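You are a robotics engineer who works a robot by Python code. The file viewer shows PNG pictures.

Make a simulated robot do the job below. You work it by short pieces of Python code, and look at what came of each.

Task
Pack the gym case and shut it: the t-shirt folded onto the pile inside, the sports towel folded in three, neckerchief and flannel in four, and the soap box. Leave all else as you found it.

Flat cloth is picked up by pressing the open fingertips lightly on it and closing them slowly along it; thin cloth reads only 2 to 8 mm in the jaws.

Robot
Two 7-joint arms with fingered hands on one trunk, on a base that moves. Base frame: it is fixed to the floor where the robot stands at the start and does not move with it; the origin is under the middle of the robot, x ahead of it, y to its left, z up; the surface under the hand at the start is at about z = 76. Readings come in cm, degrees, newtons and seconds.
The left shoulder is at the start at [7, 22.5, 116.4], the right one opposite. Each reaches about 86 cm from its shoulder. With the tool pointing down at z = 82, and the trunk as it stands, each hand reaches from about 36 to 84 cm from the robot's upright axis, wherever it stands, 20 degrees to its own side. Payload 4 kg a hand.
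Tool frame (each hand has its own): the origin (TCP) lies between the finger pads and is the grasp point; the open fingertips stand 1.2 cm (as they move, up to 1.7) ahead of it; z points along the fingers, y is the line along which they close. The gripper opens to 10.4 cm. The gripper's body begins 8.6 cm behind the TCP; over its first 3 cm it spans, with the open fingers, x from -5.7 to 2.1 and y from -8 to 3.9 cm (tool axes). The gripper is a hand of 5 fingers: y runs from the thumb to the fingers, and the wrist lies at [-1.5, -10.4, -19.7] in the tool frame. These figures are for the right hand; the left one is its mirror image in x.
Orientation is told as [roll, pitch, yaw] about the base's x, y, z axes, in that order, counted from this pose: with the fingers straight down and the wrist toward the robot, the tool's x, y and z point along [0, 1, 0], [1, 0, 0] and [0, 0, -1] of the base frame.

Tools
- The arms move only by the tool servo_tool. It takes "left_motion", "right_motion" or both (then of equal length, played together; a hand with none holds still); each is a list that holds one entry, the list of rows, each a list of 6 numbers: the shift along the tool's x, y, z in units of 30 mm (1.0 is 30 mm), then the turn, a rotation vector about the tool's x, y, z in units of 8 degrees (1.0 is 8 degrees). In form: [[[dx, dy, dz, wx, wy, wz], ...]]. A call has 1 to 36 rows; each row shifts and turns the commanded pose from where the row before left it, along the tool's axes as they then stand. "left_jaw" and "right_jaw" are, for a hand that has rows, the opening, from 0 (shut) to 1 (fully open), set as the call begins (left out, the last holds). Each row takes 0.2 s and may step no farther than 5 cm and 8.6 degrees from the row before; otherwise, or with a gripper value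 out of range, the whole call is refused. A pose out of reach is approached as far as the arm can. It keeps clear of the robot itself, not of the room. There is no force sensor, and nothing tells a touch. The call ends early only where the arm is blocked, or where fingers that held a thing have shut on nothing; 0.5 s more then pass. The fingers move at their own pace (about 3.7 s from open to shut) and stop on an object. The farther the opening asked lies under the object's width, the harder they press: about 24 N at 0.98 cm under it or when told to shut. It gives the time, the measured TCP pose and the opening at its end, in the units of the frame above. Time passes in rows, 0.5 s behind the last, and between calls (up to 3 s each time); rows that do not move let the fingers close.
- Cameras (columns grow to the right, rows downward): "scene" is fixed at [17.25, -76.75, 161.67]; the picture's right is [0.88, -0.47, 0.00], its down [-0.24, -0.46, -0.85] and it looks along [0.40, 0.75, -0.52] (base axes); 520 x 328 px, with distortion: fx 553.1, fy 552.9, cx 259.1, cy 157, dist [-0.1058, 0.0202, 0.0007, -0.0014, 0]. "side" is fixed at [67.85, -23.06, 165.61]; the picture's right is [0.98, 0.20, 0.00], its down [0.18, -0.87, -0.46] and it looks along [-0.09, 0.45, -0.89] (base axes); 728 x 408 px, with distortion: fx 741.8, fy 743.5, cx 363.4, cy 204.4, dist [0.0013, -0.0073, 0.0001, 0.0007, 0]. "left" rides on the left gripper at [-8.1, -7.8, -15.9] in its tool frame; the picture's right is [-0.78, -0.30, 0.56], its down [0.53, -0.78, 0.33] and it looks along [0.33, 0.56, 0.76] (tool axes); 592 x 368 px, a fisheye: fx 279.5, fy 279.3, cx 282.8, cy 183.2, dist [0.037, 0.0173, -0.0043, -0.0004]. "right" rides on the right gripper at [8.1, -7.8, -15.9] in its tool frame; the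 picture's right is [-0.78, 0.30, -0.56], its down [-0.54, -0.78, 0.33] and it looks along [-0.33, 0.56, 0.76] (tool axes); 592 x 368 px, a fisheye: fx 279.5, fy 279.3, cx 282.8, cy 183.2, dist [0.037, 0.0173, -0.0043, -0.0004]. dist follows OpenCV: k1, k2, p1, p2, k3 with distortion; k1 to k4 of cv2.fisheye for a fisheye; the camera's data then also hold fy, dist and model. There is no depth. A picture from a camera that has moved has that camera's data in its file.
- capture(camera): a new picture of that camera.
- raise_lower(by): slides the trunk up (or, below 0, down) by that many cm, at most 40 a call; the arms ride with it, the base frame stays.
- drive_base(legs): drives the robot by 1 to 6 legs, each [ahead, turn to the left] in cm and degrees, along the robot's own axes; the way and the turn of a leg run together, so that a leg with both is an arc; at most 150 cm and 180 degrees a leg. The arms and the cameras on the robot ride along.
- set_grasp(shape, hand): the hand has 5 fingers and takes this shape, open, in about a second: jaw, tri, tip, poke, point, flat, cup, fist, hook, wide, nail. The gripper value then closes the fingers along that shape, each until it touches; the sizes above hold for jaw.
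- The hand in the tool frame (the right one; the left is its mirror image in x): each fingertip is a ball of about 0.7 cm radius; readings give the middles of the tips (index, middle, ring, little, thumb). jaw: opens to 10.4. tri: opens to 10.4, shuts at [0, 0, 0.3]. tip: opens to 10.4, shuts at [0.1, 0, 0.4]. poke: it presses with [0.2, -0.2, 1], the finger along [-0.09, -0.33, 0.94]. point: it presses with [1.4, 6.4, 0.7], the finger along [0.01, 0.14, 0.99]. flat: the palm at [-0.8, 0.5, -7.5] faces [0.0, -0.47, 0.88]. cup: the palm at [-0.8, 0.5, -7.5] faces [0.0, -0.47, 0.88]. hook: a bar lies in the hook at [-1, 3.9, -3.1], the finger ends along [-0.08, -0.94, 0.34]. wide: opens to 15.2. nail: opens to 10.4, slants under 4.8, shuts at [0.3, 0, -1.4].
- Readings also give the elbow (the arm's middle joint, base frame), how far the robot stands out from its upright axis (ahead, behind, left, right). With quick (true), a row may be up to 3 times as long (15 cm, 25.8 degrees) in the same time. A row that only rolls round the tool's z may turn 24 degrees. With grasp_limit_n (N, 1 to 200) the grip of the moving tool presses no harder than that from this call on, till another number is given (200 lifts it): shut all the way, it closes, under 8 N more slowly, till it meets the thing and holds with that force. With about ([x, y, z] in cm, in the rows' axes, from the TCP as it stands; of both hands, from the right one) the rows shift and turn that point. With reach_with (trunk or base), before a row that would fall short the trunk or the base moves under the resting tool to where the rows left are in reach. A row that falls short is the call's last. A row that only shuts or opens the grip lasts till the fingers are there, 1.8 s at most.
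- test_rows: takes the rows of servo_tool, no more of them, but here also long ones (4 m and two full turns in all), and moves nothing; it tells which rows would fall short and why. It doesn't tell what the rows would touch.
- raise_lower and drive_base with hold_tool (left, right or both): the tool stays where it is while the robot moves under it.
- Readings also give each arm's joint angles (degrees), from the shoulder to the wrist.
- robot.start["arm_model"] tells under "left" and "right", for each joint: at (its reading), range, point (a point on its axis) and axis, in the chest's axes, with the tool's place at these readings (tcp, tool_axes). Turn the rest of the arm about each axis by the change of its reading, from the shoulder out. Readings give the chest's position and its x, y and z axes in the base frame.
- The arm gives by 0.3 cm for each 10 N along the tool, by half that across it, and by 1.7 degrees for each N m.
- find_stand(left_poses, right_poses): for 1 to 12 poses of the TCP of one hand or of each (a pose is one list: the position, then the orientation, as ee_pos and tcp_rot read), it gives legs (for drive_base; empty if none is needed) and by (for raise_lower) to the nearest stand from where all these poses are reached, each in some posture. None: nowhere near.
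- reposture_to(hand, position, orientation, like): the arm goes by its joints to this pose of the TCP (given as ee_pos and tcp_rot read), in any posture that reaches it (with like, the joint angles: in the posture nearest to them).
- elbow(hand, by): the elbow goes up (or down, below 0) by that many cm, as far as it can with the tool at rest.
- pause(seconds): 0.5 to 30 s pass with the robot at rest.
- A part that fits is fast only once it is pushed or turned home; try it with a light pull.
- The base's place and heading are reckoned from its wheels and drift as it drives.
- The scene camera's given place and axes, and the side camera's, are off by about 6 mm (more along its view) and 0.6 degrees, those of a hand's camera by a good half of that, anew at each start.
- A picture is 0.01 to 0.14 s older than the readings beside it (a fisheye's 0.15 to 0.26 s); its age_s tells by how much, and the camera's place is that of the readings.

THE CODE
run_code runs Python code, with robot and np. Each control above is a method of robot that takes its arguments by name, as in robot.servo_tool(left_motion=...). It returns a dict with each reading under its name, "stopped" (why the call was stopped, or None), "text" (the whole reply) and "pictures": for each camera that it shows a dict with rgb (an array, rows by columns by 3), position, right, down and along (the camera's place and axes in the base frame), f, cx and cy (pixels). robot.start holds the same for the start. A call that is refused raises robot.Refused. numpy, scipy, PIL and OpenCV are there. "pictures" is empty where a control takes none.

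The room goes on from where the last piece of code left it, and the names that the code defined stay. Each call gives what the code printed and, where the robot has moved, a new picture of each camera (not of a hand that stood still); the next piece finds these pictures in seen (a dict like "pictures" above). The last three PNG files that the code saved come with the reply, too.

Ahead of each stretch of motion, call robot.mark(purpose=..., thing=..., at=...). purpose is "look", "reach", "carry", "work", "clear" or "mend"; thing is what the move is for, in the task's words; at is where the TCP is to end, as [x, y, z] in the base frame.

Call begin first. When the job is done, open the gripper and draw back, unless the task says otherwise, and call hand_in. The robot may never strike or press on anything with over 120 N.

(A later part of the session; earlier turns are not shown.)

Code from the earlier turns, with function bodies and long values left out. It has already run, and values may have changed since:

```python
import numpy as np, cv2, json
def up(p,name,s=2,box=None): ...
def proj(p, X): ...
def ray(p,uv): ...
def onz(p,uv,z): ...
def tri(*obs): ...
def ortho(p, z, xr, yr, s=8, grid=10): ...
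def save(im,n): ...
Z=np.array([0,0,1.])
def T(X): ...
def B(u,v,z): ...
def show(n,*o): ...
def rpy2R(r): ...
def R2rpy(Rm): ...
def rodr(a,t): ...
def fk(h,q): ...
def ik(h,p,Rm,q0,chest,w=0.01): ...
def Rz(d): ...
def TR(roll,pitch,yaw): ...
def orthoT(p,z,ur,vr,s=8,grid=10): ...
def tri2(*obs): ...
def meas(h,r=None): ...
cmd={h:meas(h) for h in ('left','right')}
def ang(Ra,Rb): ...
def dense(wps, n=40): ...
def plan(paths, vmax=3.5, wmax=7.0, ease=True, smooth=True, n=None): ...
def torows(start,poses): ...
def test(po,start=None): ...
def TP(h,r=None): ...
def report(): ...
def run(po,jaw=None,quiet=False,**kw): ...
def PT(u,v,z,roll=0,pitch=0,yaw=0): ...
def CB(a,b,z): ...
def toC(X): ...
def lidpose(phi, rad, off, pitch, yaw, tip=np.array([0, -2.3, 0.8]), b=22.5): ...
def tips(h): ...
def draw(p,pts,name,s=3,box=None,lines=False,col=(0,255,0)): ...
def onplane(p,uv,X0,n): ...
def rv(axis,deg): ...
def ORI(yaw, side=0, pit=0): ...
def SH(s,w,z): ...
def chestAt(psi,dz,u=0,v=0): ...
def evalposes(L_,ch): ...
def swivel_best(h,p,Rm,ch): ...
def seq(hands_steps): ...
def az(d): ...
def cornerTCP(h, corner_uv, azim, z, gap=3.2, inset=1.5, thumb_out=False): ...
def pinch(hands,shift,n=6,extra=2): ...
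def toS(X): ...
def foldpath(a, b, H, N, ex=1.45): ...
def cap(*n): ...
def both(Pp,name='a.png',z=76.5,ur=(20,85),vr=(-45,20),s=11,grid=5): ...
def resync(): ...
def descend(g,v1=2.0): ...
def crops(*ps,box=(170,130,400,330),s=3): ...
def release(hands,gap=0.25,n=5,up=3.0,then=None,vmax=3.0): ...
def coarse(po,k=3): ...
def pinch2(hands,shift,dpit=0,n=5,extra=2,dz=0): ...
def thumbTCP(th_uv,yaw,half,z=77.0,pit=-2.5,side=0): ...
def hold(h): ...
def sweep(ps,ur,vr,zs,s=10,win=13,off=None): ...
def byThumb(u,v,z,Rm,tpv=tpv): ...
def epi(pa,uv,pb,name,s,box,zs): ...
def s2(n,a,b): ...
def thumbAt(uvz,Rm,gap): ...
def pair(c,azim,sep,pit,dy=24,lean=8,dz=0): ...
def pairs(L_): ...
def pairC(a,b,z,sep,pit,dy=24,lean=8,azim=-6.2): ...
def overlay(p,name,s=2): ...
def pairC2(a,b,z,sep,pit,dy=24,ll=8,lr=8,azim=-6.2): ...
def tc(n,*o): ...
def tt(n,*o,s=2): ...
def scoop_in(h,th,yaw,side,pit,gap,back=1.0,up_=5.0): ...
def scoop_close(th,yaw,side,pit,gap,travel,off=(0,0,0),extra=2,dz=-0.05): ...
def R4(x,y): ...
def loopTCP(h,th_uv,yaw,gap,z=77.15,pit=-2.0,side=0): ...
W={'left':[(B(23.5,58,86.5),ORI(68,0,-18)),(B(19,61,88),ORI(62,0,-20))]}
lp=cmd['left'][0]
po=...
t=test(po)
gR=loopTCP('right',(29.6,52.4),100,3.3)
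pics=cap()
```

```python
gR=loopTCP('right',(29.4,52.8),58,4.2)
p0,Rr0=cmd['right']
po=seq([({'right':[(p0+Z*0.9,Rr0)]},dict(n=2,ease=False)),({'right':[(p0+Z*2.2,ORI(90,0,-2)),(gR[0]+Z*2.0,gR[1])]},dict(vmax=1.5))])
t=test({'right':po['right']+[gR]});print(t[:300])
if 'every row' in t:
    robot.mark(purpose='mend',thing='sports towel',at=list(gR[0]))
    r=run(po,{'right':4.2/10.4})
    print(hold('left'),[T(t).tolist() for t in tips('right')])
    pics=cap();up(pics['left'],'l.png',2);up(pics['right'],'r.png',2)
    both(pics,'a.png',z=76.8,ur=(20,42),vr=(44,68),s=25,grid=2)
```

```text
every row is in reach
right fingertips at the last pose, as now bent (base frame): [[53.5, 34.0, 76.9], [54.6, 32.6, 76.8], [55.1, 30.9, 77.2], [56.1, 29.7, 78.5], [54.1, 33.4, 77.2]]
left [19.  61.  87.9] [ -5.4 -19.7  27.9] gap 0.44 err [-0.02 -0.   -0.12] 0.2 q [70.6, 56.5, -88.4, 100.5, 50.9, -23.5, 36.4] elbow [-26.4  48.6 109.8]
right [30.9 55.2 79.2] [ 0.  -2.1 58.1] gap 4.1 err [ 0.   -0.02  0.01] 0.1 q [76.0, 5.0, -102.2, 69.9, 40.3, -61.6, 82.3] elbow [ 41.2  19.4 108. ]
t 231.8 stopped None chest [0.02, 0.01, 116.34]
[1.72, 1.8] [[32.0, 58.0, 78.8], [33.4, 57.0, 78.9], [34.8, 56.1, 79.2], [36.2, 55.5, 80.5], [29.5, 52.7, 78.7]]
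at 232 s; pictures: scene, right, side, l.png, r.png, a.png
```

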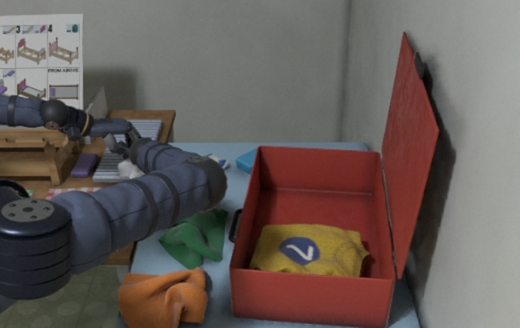

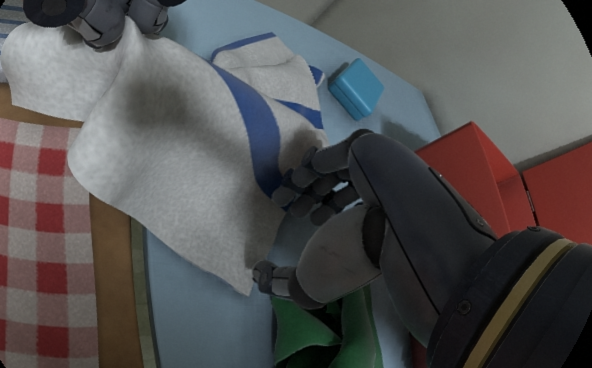

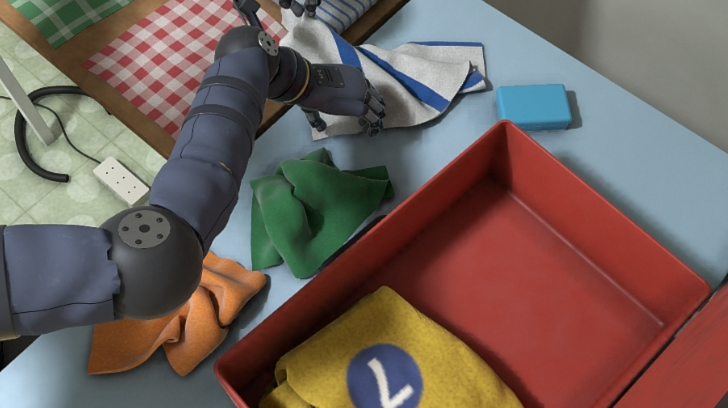

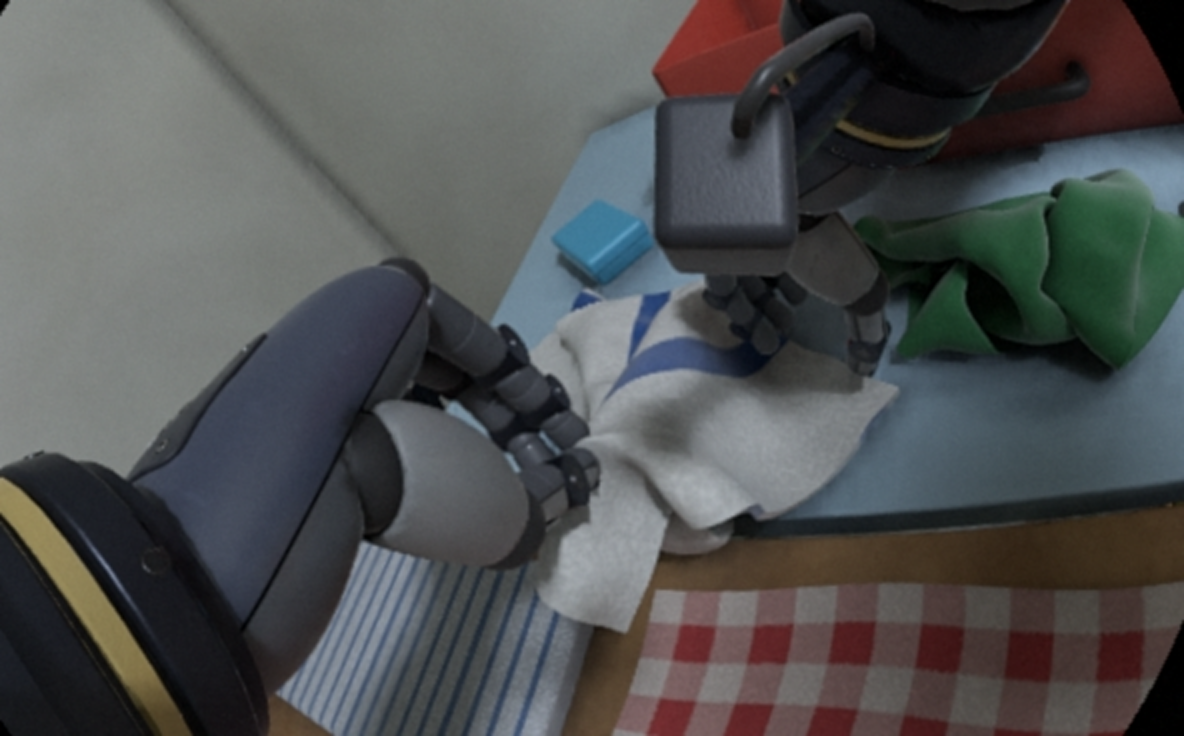

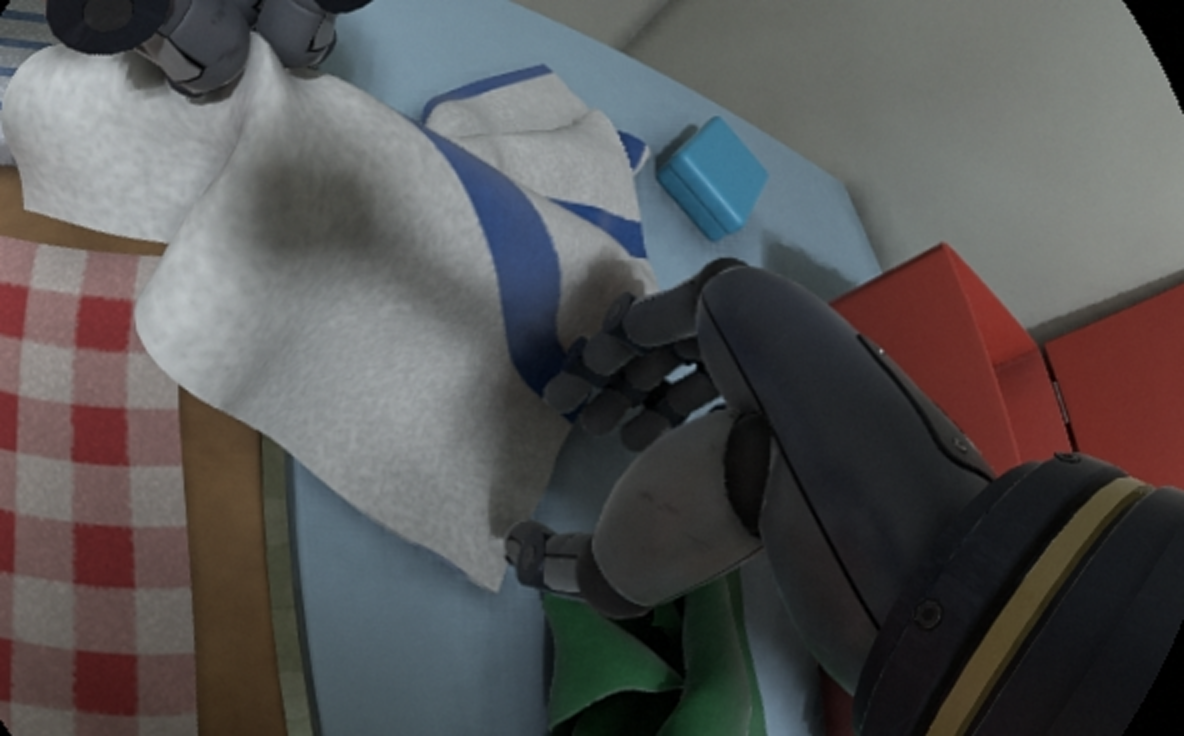

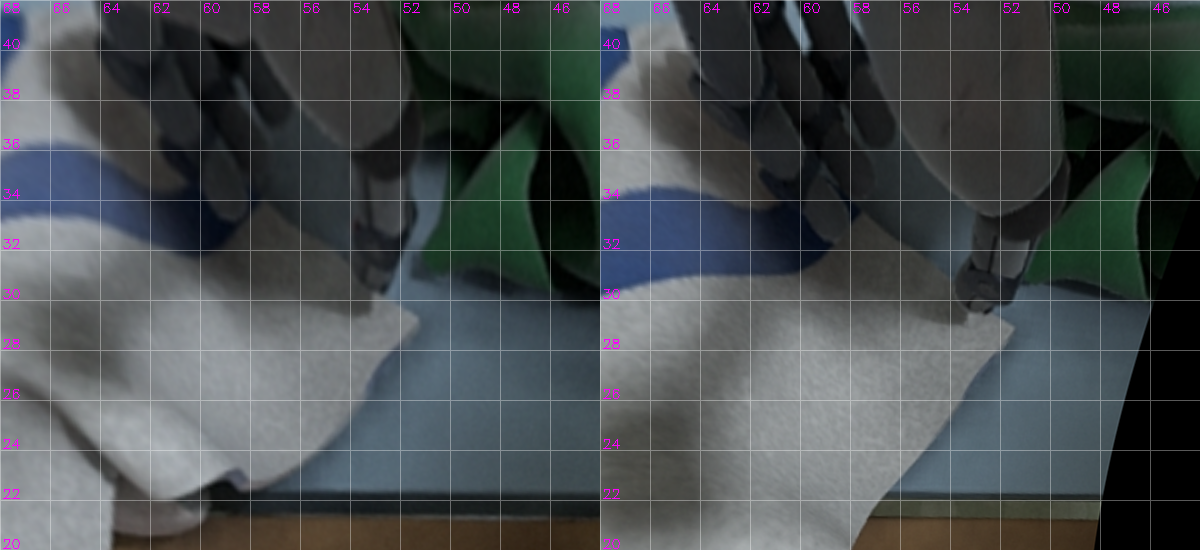

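```python
gR=loopTCP('right',(28.25,53.6),56,4.2,z=77.2)
po=seq([({'right':[(gR[0]+Z*0.9,gR[1])]},dict(vmax=0.9,ease=False)),({'right':[gR]},dict(vmax=0.35,ease=False))])
t=test(po);print(t[:100])
if 'every row' in t:
    r=run(po);print([T(t).tolist() for t in tips('right')])
    r=pinch2(['right'],-1.2,n=7,extra=2);print(hold('right'))
    pics=cap();up(pics['left'],'l.png',2);up(pics['right'],'r.png',2)
```

```text
every row is in reach
right fingertips at the last pose, as now bent (base frame): [[55.5, 36.4, 76.
left [19.  61.  87.9] [ -5.3 -19.7  27.9] gap 0.44 err [-0.05 -0.04 -0.08] 0.2 q [70.6, 56.5, -88.4, 100.5, 50.9, -23.4, 36.5] elbow [-26.4  48.6 109.8]
right [29.9 56.  77.5] [ 0.1 -2.  56.2] gap 4.08 err [-0.02  0.02  0.28] 0.2 q [73.7, 1.4, -102.1, 64.7, 39.0, -61.5, 83.6] elbow [ 39.2  20.2 106.7]
t 233.3 stopped None chest [-0.04, -0.02, 116.35]
[[31.0, 58.7, 77.2], [32.3, 57.7, 77.2], [33.8, 56.8, 77.5], [35.1, 56.2, 78.8], [28.3, 53.7, 77.1]]
left [18.9 60.9 87.9] [ -5.3 -19.7  27.9] gap 0.44 err [-0.07 -0.06 -0.07] 0.2 q [70.6, 56.5, -88.4, 100.5, 50.9, -23.4, 36.5] elbow [-26.4  48.6 109.8]
right [30.4 57.  77.5] [ 0.1 -2.  56.2] gap 0.0 err [-0.12  0.02  0.27] 0.2 q [73.5, 0.2, -101.5, 61.0, 39.9, -59.8, 81.2] elbow [ 38.6  20.5 106.6]
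t 235.6 stopped None chest [-0.06, -0.03, 116.34]
right [[0.51, 0.35, 0.41], [-1.23, 0.32, 0.4], [-2.8, 0.03, 0.03], [-4.26, 0.09, -1.15], [-0.05, -1.37, 0.35]]
[1.81, 2.06]
at 236 s; pictures: scene, right, side, l.png, r.png
```

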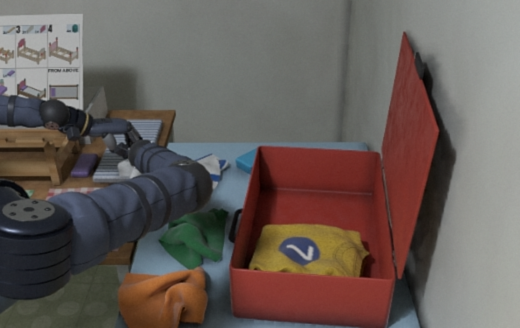

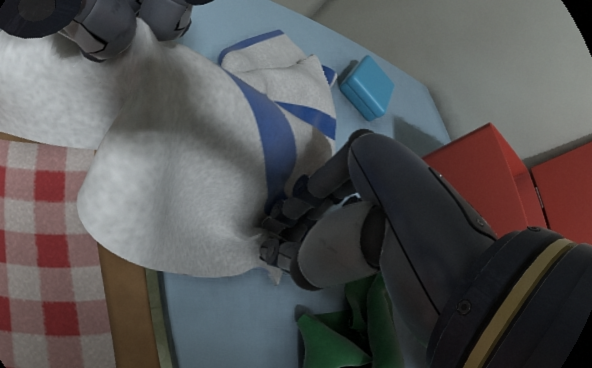

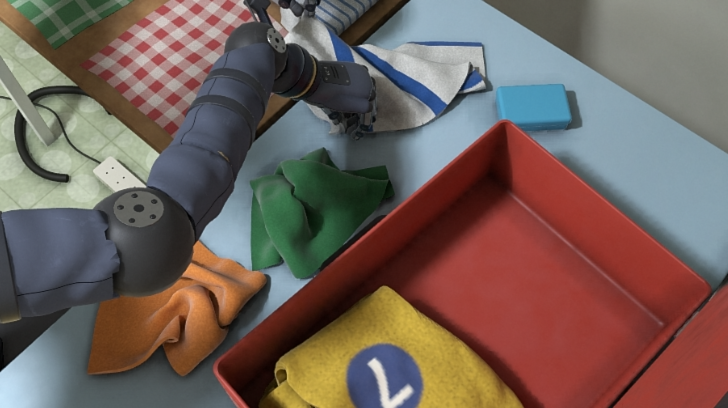

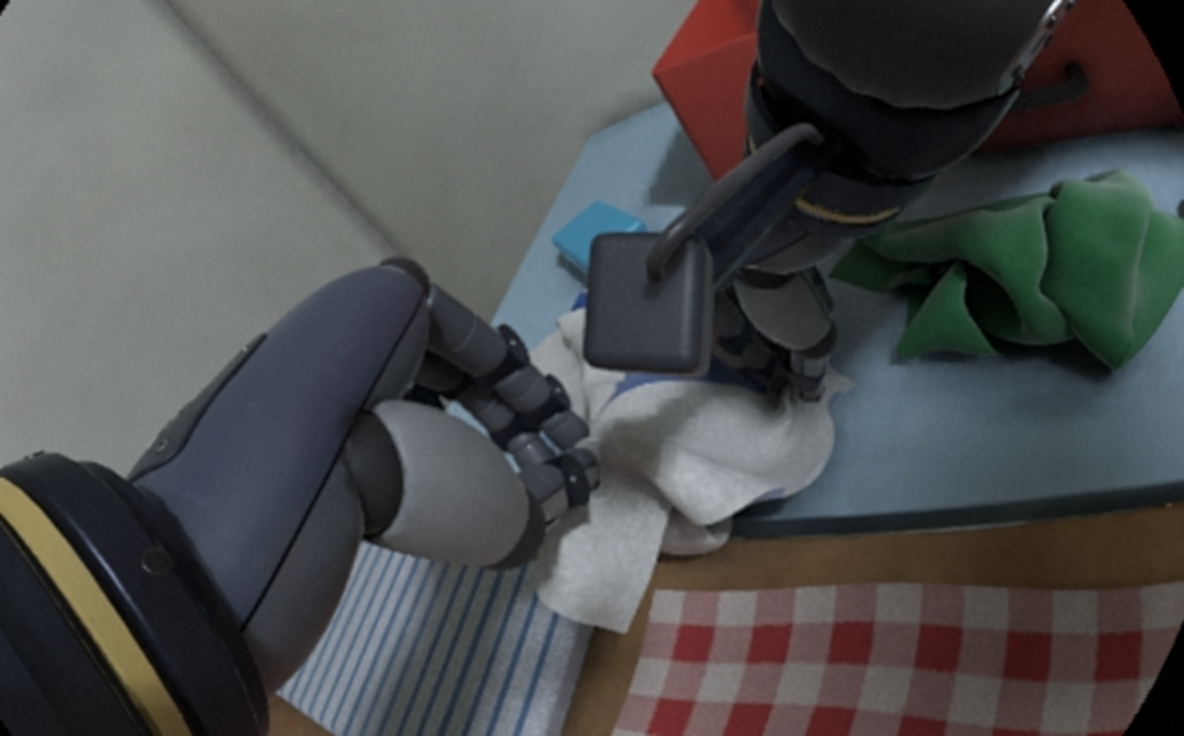

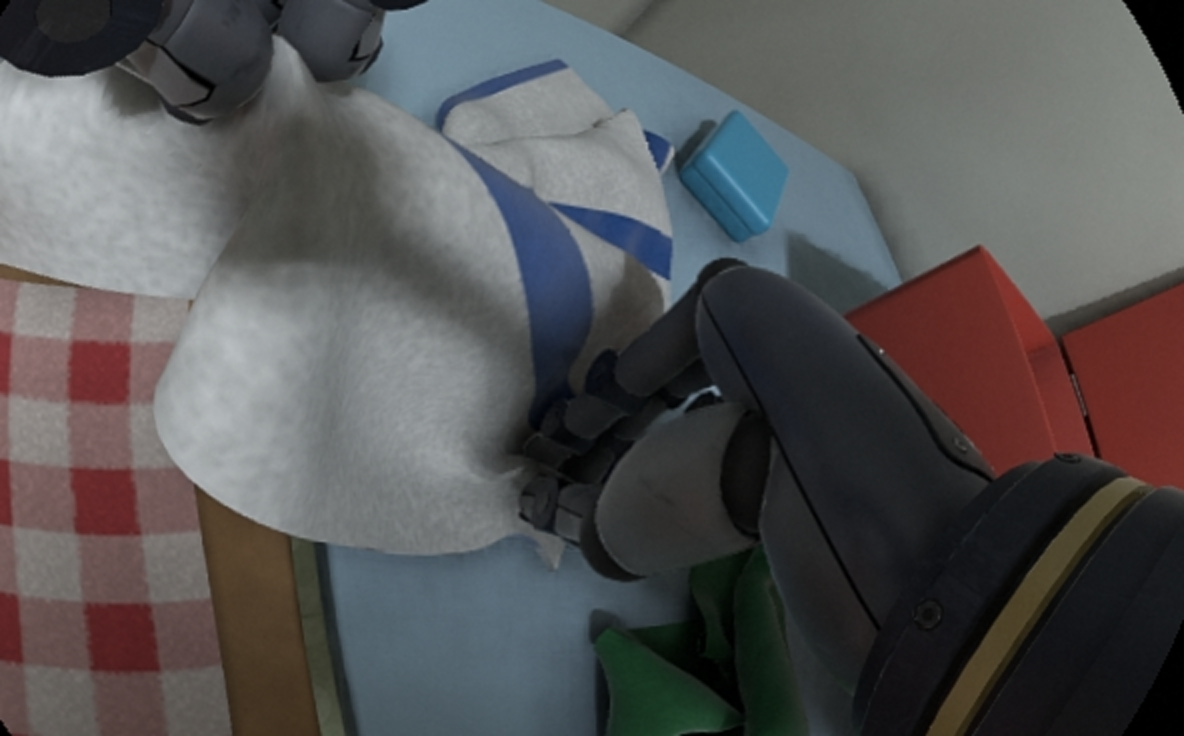

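```python
W={'right':[(B(30.6,56.8,80),ORI(57,0,-3)),(B(33,55,88),ORI(63,2,-9)),(B(36.5,52.5,100),ORI(68,3,-15))],'left':[(B(19,61,88.5),ORI(27,-5,-20)),(B(19.5,62,92),ORI(32,-4,-18)),(B(21,63.5,100),ORI(38,-3,-15))]}
po=plan(W,vmax=2.2);t=test(po);print(t[:100])
if 'every row' in t:
    robot.mark(purpose='carry',thing='sports towel',at=list(W['right'][-1][0]))
    r=run(po);print(hold('left'),hold('right'))
    pics=cap();up(pics['left'],'l.png',2);up(pics['right'],'r.png',2)
```

```text
every row is in reach
left fingertips at the last pose, as now bent (base frame): [[50.6, 45.2, 99.8
left [ 21.3  63.3 100. ] [ -3.4 -15.   38.7] gap 0.22 err [ 0.25 -0.19 -0.05] 0.3 q [84.7, 51.1, -83.2, 101.0, 57.3, -48.9, 43.4] elbow [-22.8  50.4 114.5]
right [ 36.4  52.5 100. ] [  3.4 -15.   67.3] gap 0.0 err [-0.12 -0.    0.02] 0.3 q [94.1, 25.9, -95.3, 97.1, 44.8, -61.5, 75.3] elbow [ 50.   11.6 118.3]
t 238.8 stopped None chest [0.04, -0.03, 116.33]
[1.4, 1.13] [1.61, 1.94]
at 239 s; pictures: scene, right, left, side, l.png, r.png
```

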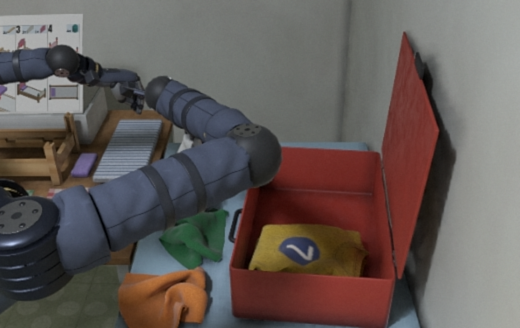

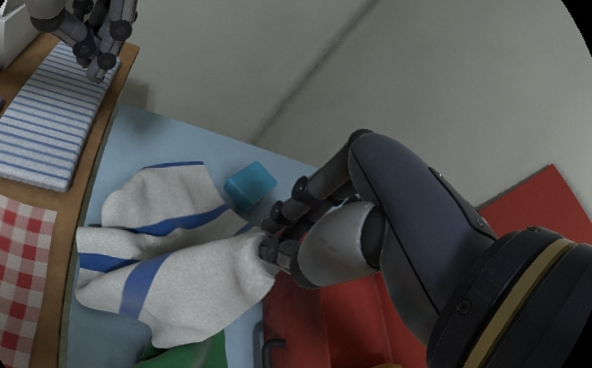

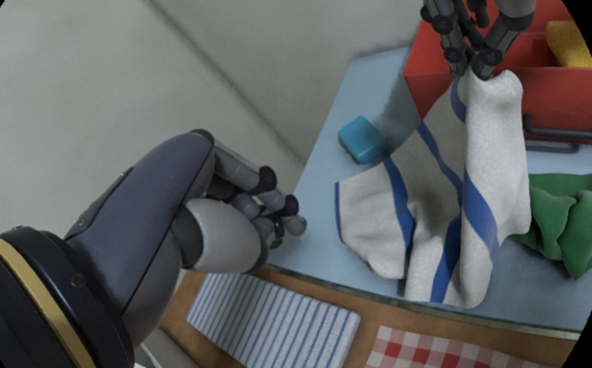

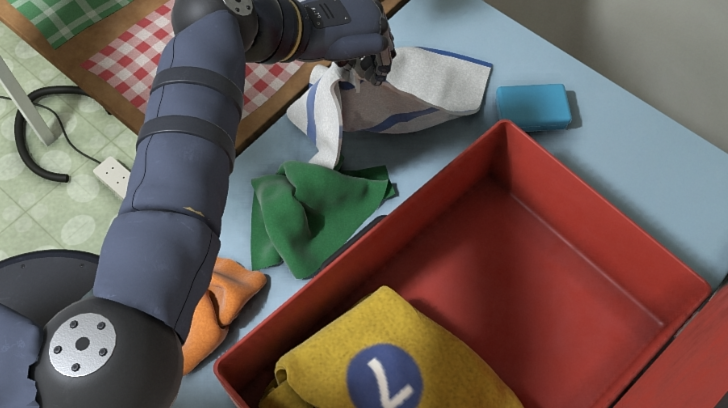

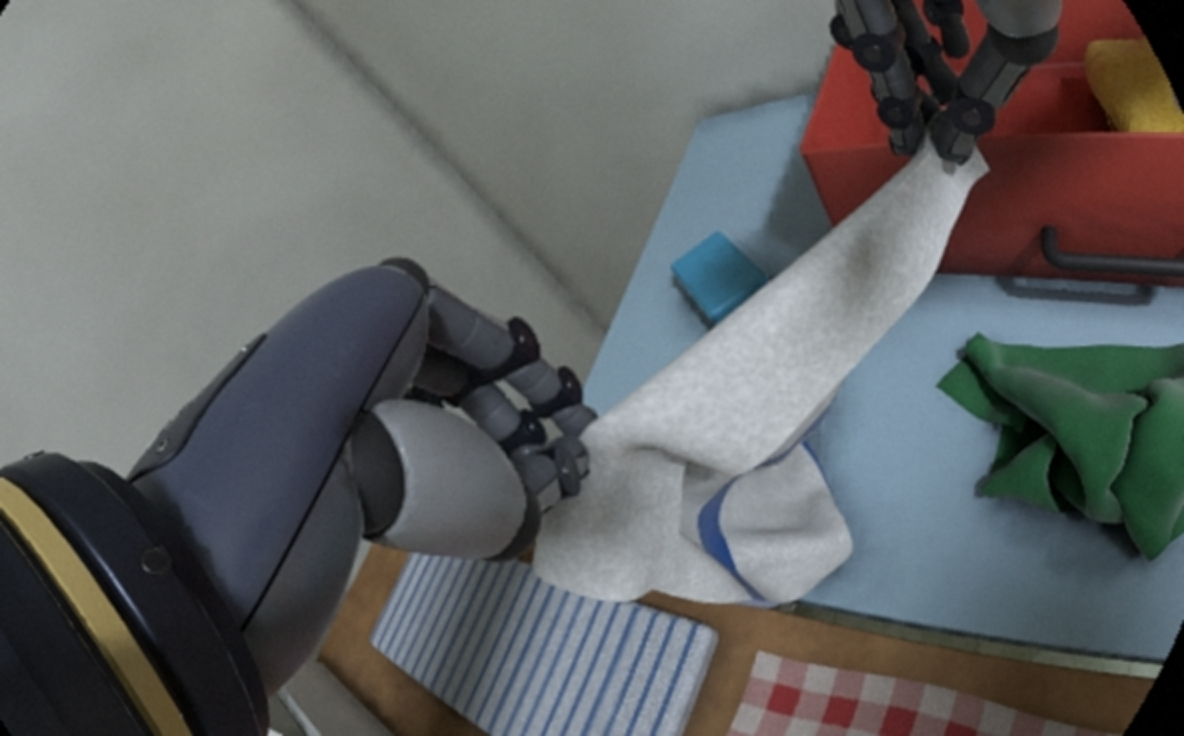

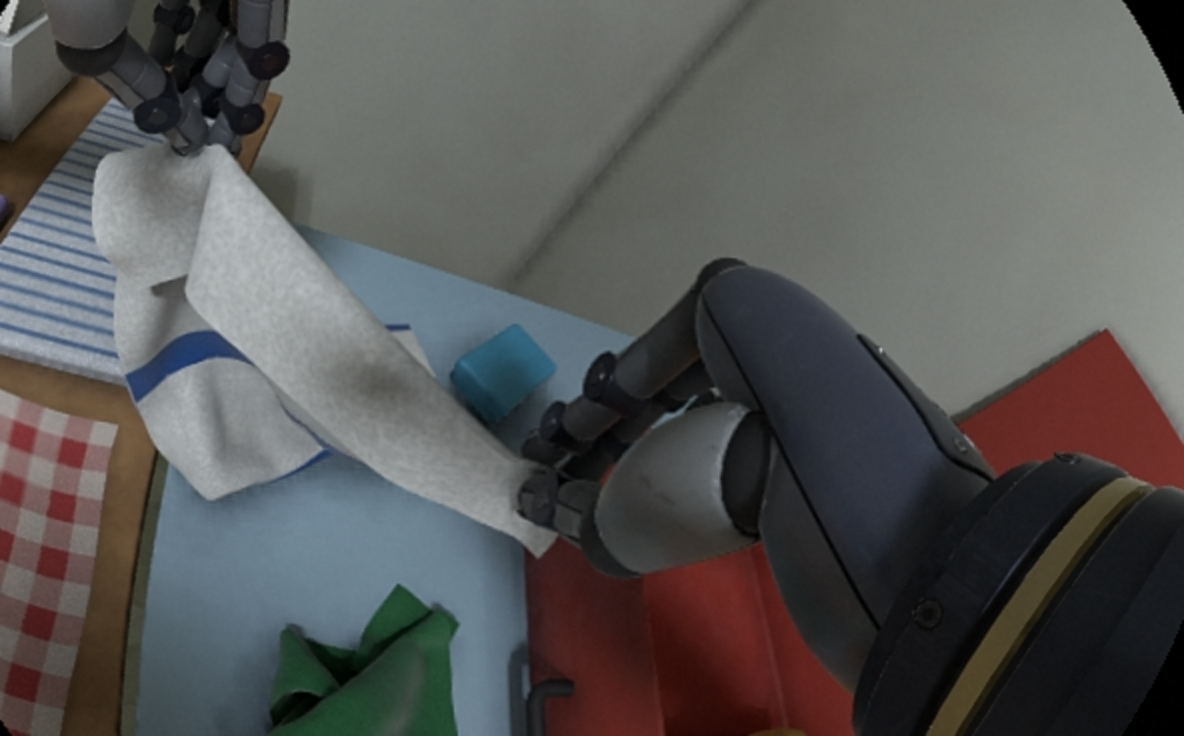

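```python
pics=cap();Lp,Rp,Dp,Sp=pics['left'],pics['right'],pics['side'],pics['scene']
up(Lp,'l.png',4,(310,40,592,330));up(Rp,'r.png',4,(50,130,320,368));up(Dp,'s.png',4,(260,20,520,220))
```

```text
at 241 s; pictures: l.png, r.png, s.png
```

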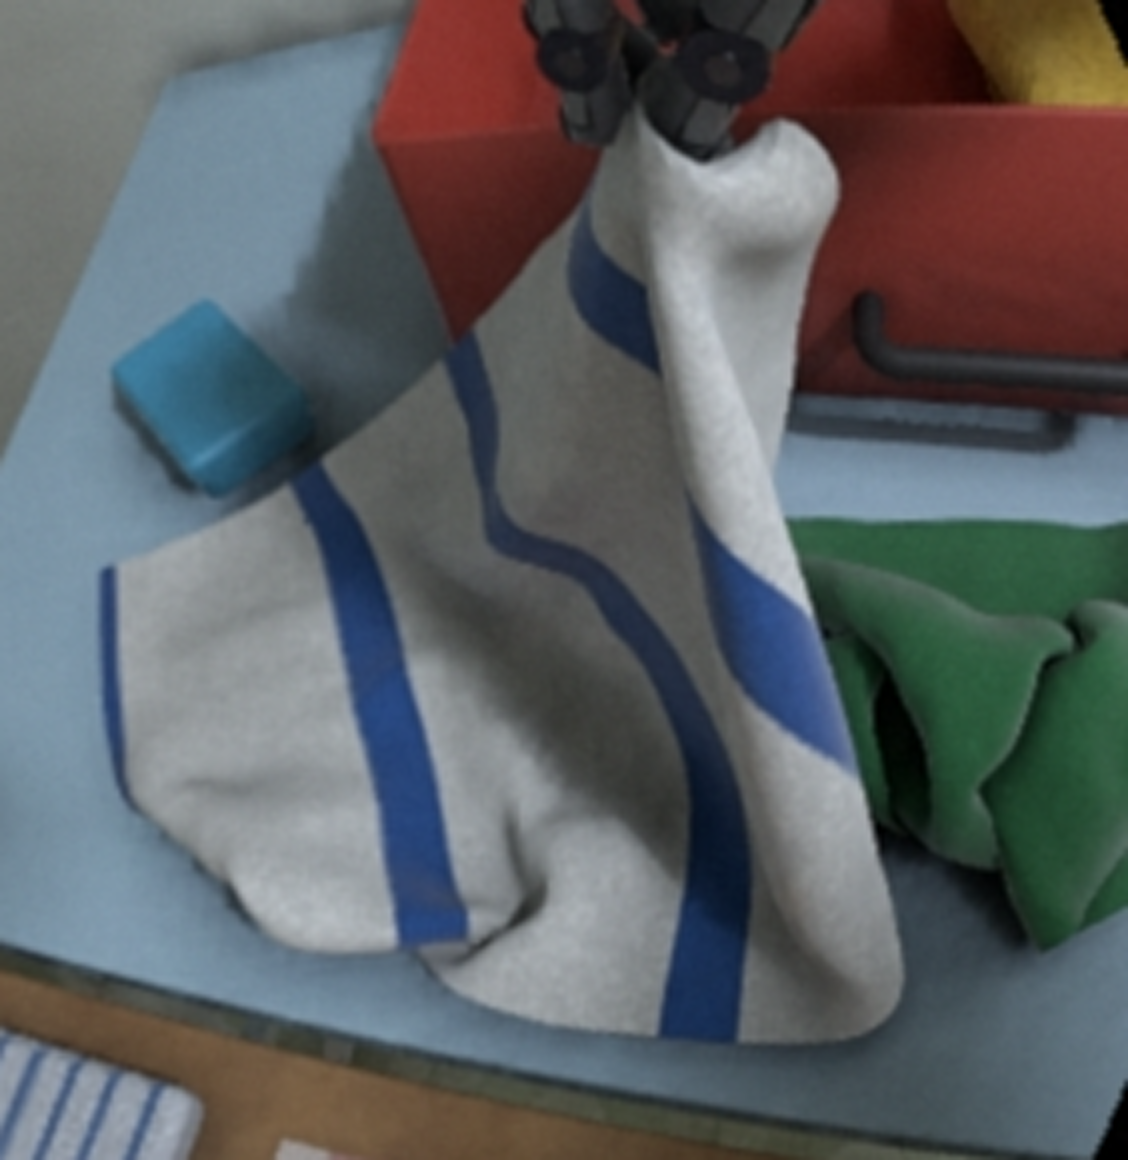

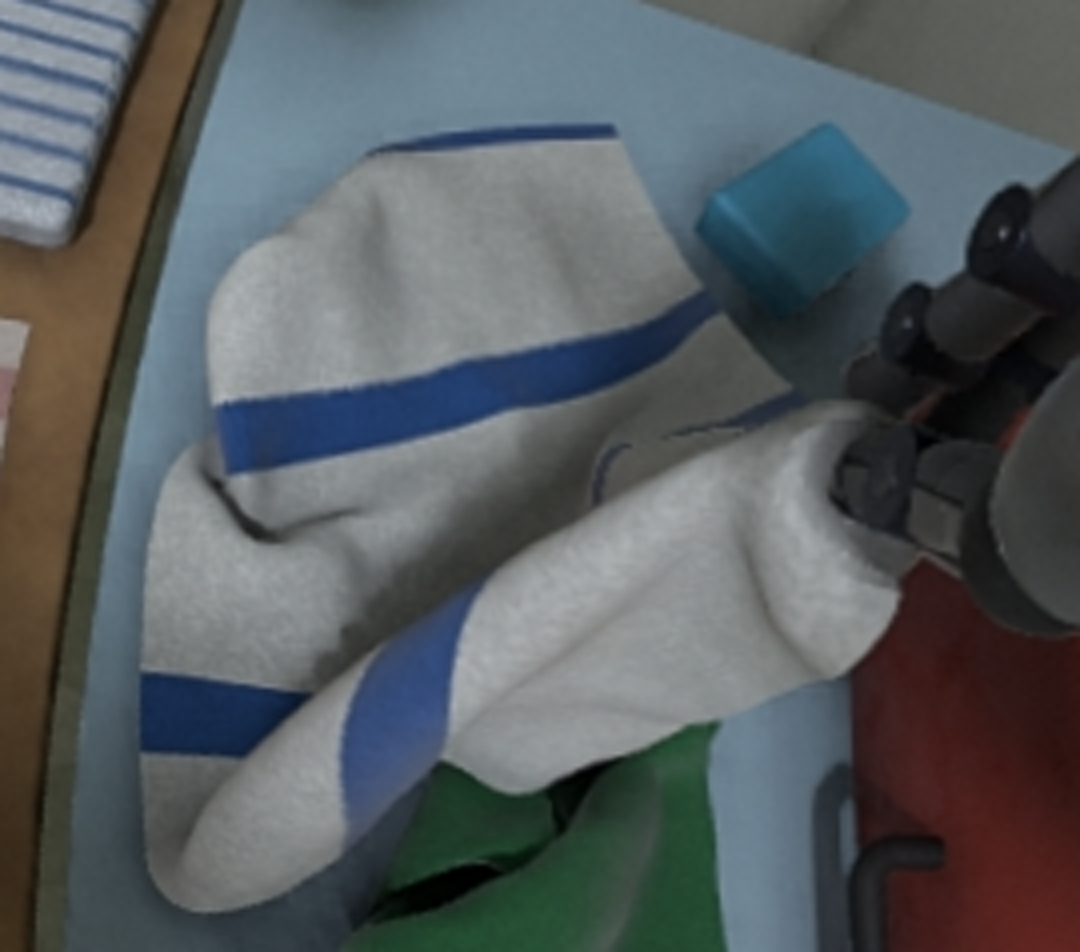

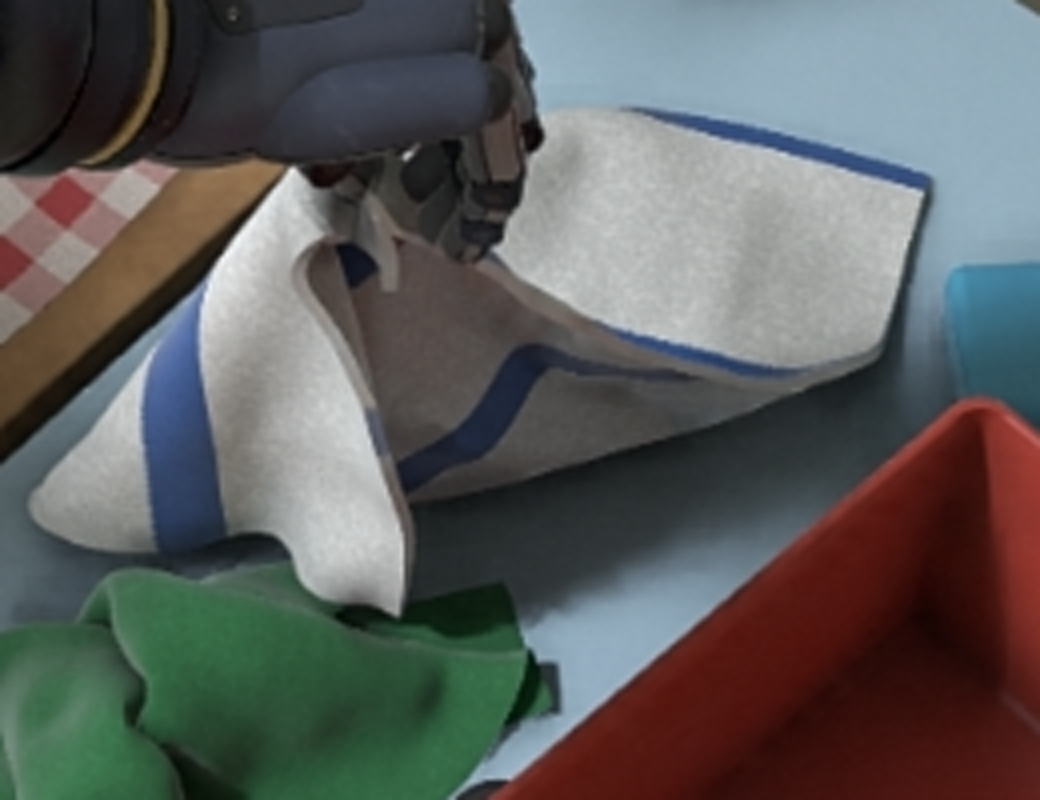

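```python
def L4(x,y): return (2*(310+x/4),2*(40+y/4))
def Rr4(x,y): return (2*(50+x/4),2*(130+y/4))
def D4(x,y): return (2*(260+x/4),2*(20+y/4))
A_=tt('A',(Lp,L4(102,568)),(Rp,Rr4(613,125)),(Dp,D4(930,177)))
s3=tt('stripe3 edge',(Lp,L4(305,475)),(Rp,Rr4(713,300)))
s2_=tt('stripe2 edge',(Lp,L4(460,345)),(Rp,Rr4(800,398)))
e1=tt('end stripe kink',(Lp,L4(125,795)),(Rp,Rr4(370,152)),(Dp,D4(625,108)))
tt('s3 other',(Lp,L4(432,943)),(Rp,Rr4(222,437)))
tt('s2 other',(Lp,L4(700,1038)),(Rp,Rr4(140,712)))
tt('C',(Rp,Rr4(620,760)),(Dp,D4(402,615)))
print(np.linalg.norm(A_-s3),np.linalg.norm(s3-s2_),np.linalg.norm(s2_-T(cmd['right'][0])))
for psi in (56,): evalposes([('A',"left",B(36,62,77.2),ORI(0,0,-2)),('A2',"left",B(36,68,77.2),ORI(0,0,-2)),('A3',"left",B(38,66,77.2),ORI(85,0,-2)),('D','right',B(39,38,104),ORI(75,3,-15)),('D2','right',B(36,33,104),ORI(75,3,-15))],chestAt(psi,0))
for psi in (-8,-16): evalposes([('A',"left",B(71,-12,79),ORI(-50,0,-15)),('Ab',"left",B(71,-12,79),ORI(-70,0,-2)),('D','right',B(42,-22,78),ORI(12,0,-2)),('C','left',B(38,-3,77.2),ORI(12,0,-2))],chestAt(psi,0))
```

```text
A [39.8 77.6 78.1] [0.19, 0.18, 0.05]
stripe3 edge [43.8 68.5 79.2] [0.04, 0.04]
stripe2 edge [41.8 59.5 88. ] [0.08, 0.08]
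end stripe kink [29.3 72.7 78.3] [0.13, 0.15, 0.06]
s3 other [25.8 59.9 78.1] [0.08, 0.08]
s2 other [24.3 51.1 77.6] [0.04, 0.04]
C [38.2 49.9 80.6] [0.18, 0.18]
10.000999950004996 12.745195173083852 14.869095466772684
  A         left   e=0.0 mg=24 q=[64, 3, -54, 26, 78, -52, -51] elbow=[  1.9  43.6 103. ] wrist=[24.9 63.5 96.5]
  A2        left   e=2.6 mg=5 q=[72, -1, -82, 7, 117, -46, -67] elbow=[  4.7  43.1 106.3] wrist=[23.  66.3 96.8]
  A3        left   e=0.9 mg=5 q=[69, -16, -64, 7, 18, -52, 70] elbow=[ 10.6  37.  106.2] wrist=[34.4 54.4 96.6]
  D         right  e=0.0 mg=19 q=[71, 48, -60, 125, 48, -76, 54] elbow=[ 54.4  -1.  109.7] wrist=[ 37.3  22.7 120.2]
  D2        right  e=0.0 mg=7 q=[70, 52, -59, 137, 48, -81, 60] elbow=[ 54.8  -3.3 110. ] wrist=[ 34.3  17.7 120.2]
  A         left   e=0.0 mg=32 q=[61, 9, -69, 48, 68, -30, -12] elbow=[ 39.2  20.6 100.9] wrist=[62.4  0.6 95.4]
  Ab        left   e=0.8 mg=5 q=[72, -9, -72, 7, 102, -50, -62] elbow=[ 39.7  10.  107.1] wrist=[67.5 -0.8 98.4]
  D         right  e=0.0 mg=20 q=[41, 55, -73, 124, 23, -59, 56] elbow=[ 13.7 -51.  101.4] wrist=[ 31.4 -25.8  97.3]
  C         left   e=0.0 mg=11 q=[5, 4, -53, 119, -31, -104, 62] elbow=[14.3 21.5 83.6] wrist=[26.8 -3.8 96.6]
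  A         left   e=0.0 mg=37 q=[45, 14, -38, 61, 47, -43, -14] elbow=[37.9 19.8 94.8] wrist=[62.4  0.6 95.4]
  Ab        left   e=0.0 mg=28 q=[58, 5, -32, 36, 57, -61, -48] elbow=[ 41.2  13.5 100.5] wrist=[68.6 -1.  98.3]
  D         right  e=0.0 mg=26 q=[48, 46, -79, 118, 26, -59, 52] elbow=[ 12.2 -50.  100.5] wrist=[ 31.4 -25.8  97.3]
  C         left   e=0.0 mg=10 q=[1, 7, -47, 124, -33, -105, 63] elbow=[15.4 21.9 83.5] wrist=[26.8 -3.8 96.6]
at 241 s; pictures: none, as the robot has not moved
```

```python
W={'right':[(B(36,46.5,101),ORI(71,3,-15)),(B(35.5,40,102),ORI(74,3,-15))],'left':[(B(26,65,94),ORI(28,-2,-12)),(B(31,65.5,88),ORI(18,0,-8))]}
po=plan(W,vmax=2.0);t=test(po);print(t[:100])
if 'every row' in t:
    robot.mark(purpose='mend',thing='sports towel',at=list(B(34,64,77.2)))
    r=run(po,{'left':4.2/10.4});print(hold('right'))
    pics=cap();up(pics['left'],'l.png',2);up(pics['side'],'s.png',4,(220,20,520,240))
    save(np.hstack([orthoT(pics[k],76.8,(20,50),(45,80),17,2) for k in ('left','side')]),'a.png')
```

```text
every row is in reach
left fingertips at the last pose, as now bent (base frame): [[59.0, 41.3, 87.8
left [31.1 65.5 87.9] [-0.2 -8.1 18. ] gap 4.22 err [ 0.05 -0.05 -0.1 ] 0.2 q [77.4, 28.3, -86.1, 64.3, 83.5, -38.3, -3.5] elbow [-10.1  50.4 109.9]
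right [ 35.5  40.  102. ] [  3.  -15.1  73. ] gap 0.0 err [ 0.01 -0.01 -0.04] 0.3 q [97.2, 44.7, -94.4, 124.8, 45.6, -65.1, 76.2] elbow [ 54.5   1.7 119.3]
t 243.5 stopped None chest [0.03, 0.02, 116.32]
[1.57, 2.0]
at 244 s; pictures: scene, right, left, side, l.png, s.png, a.png
```

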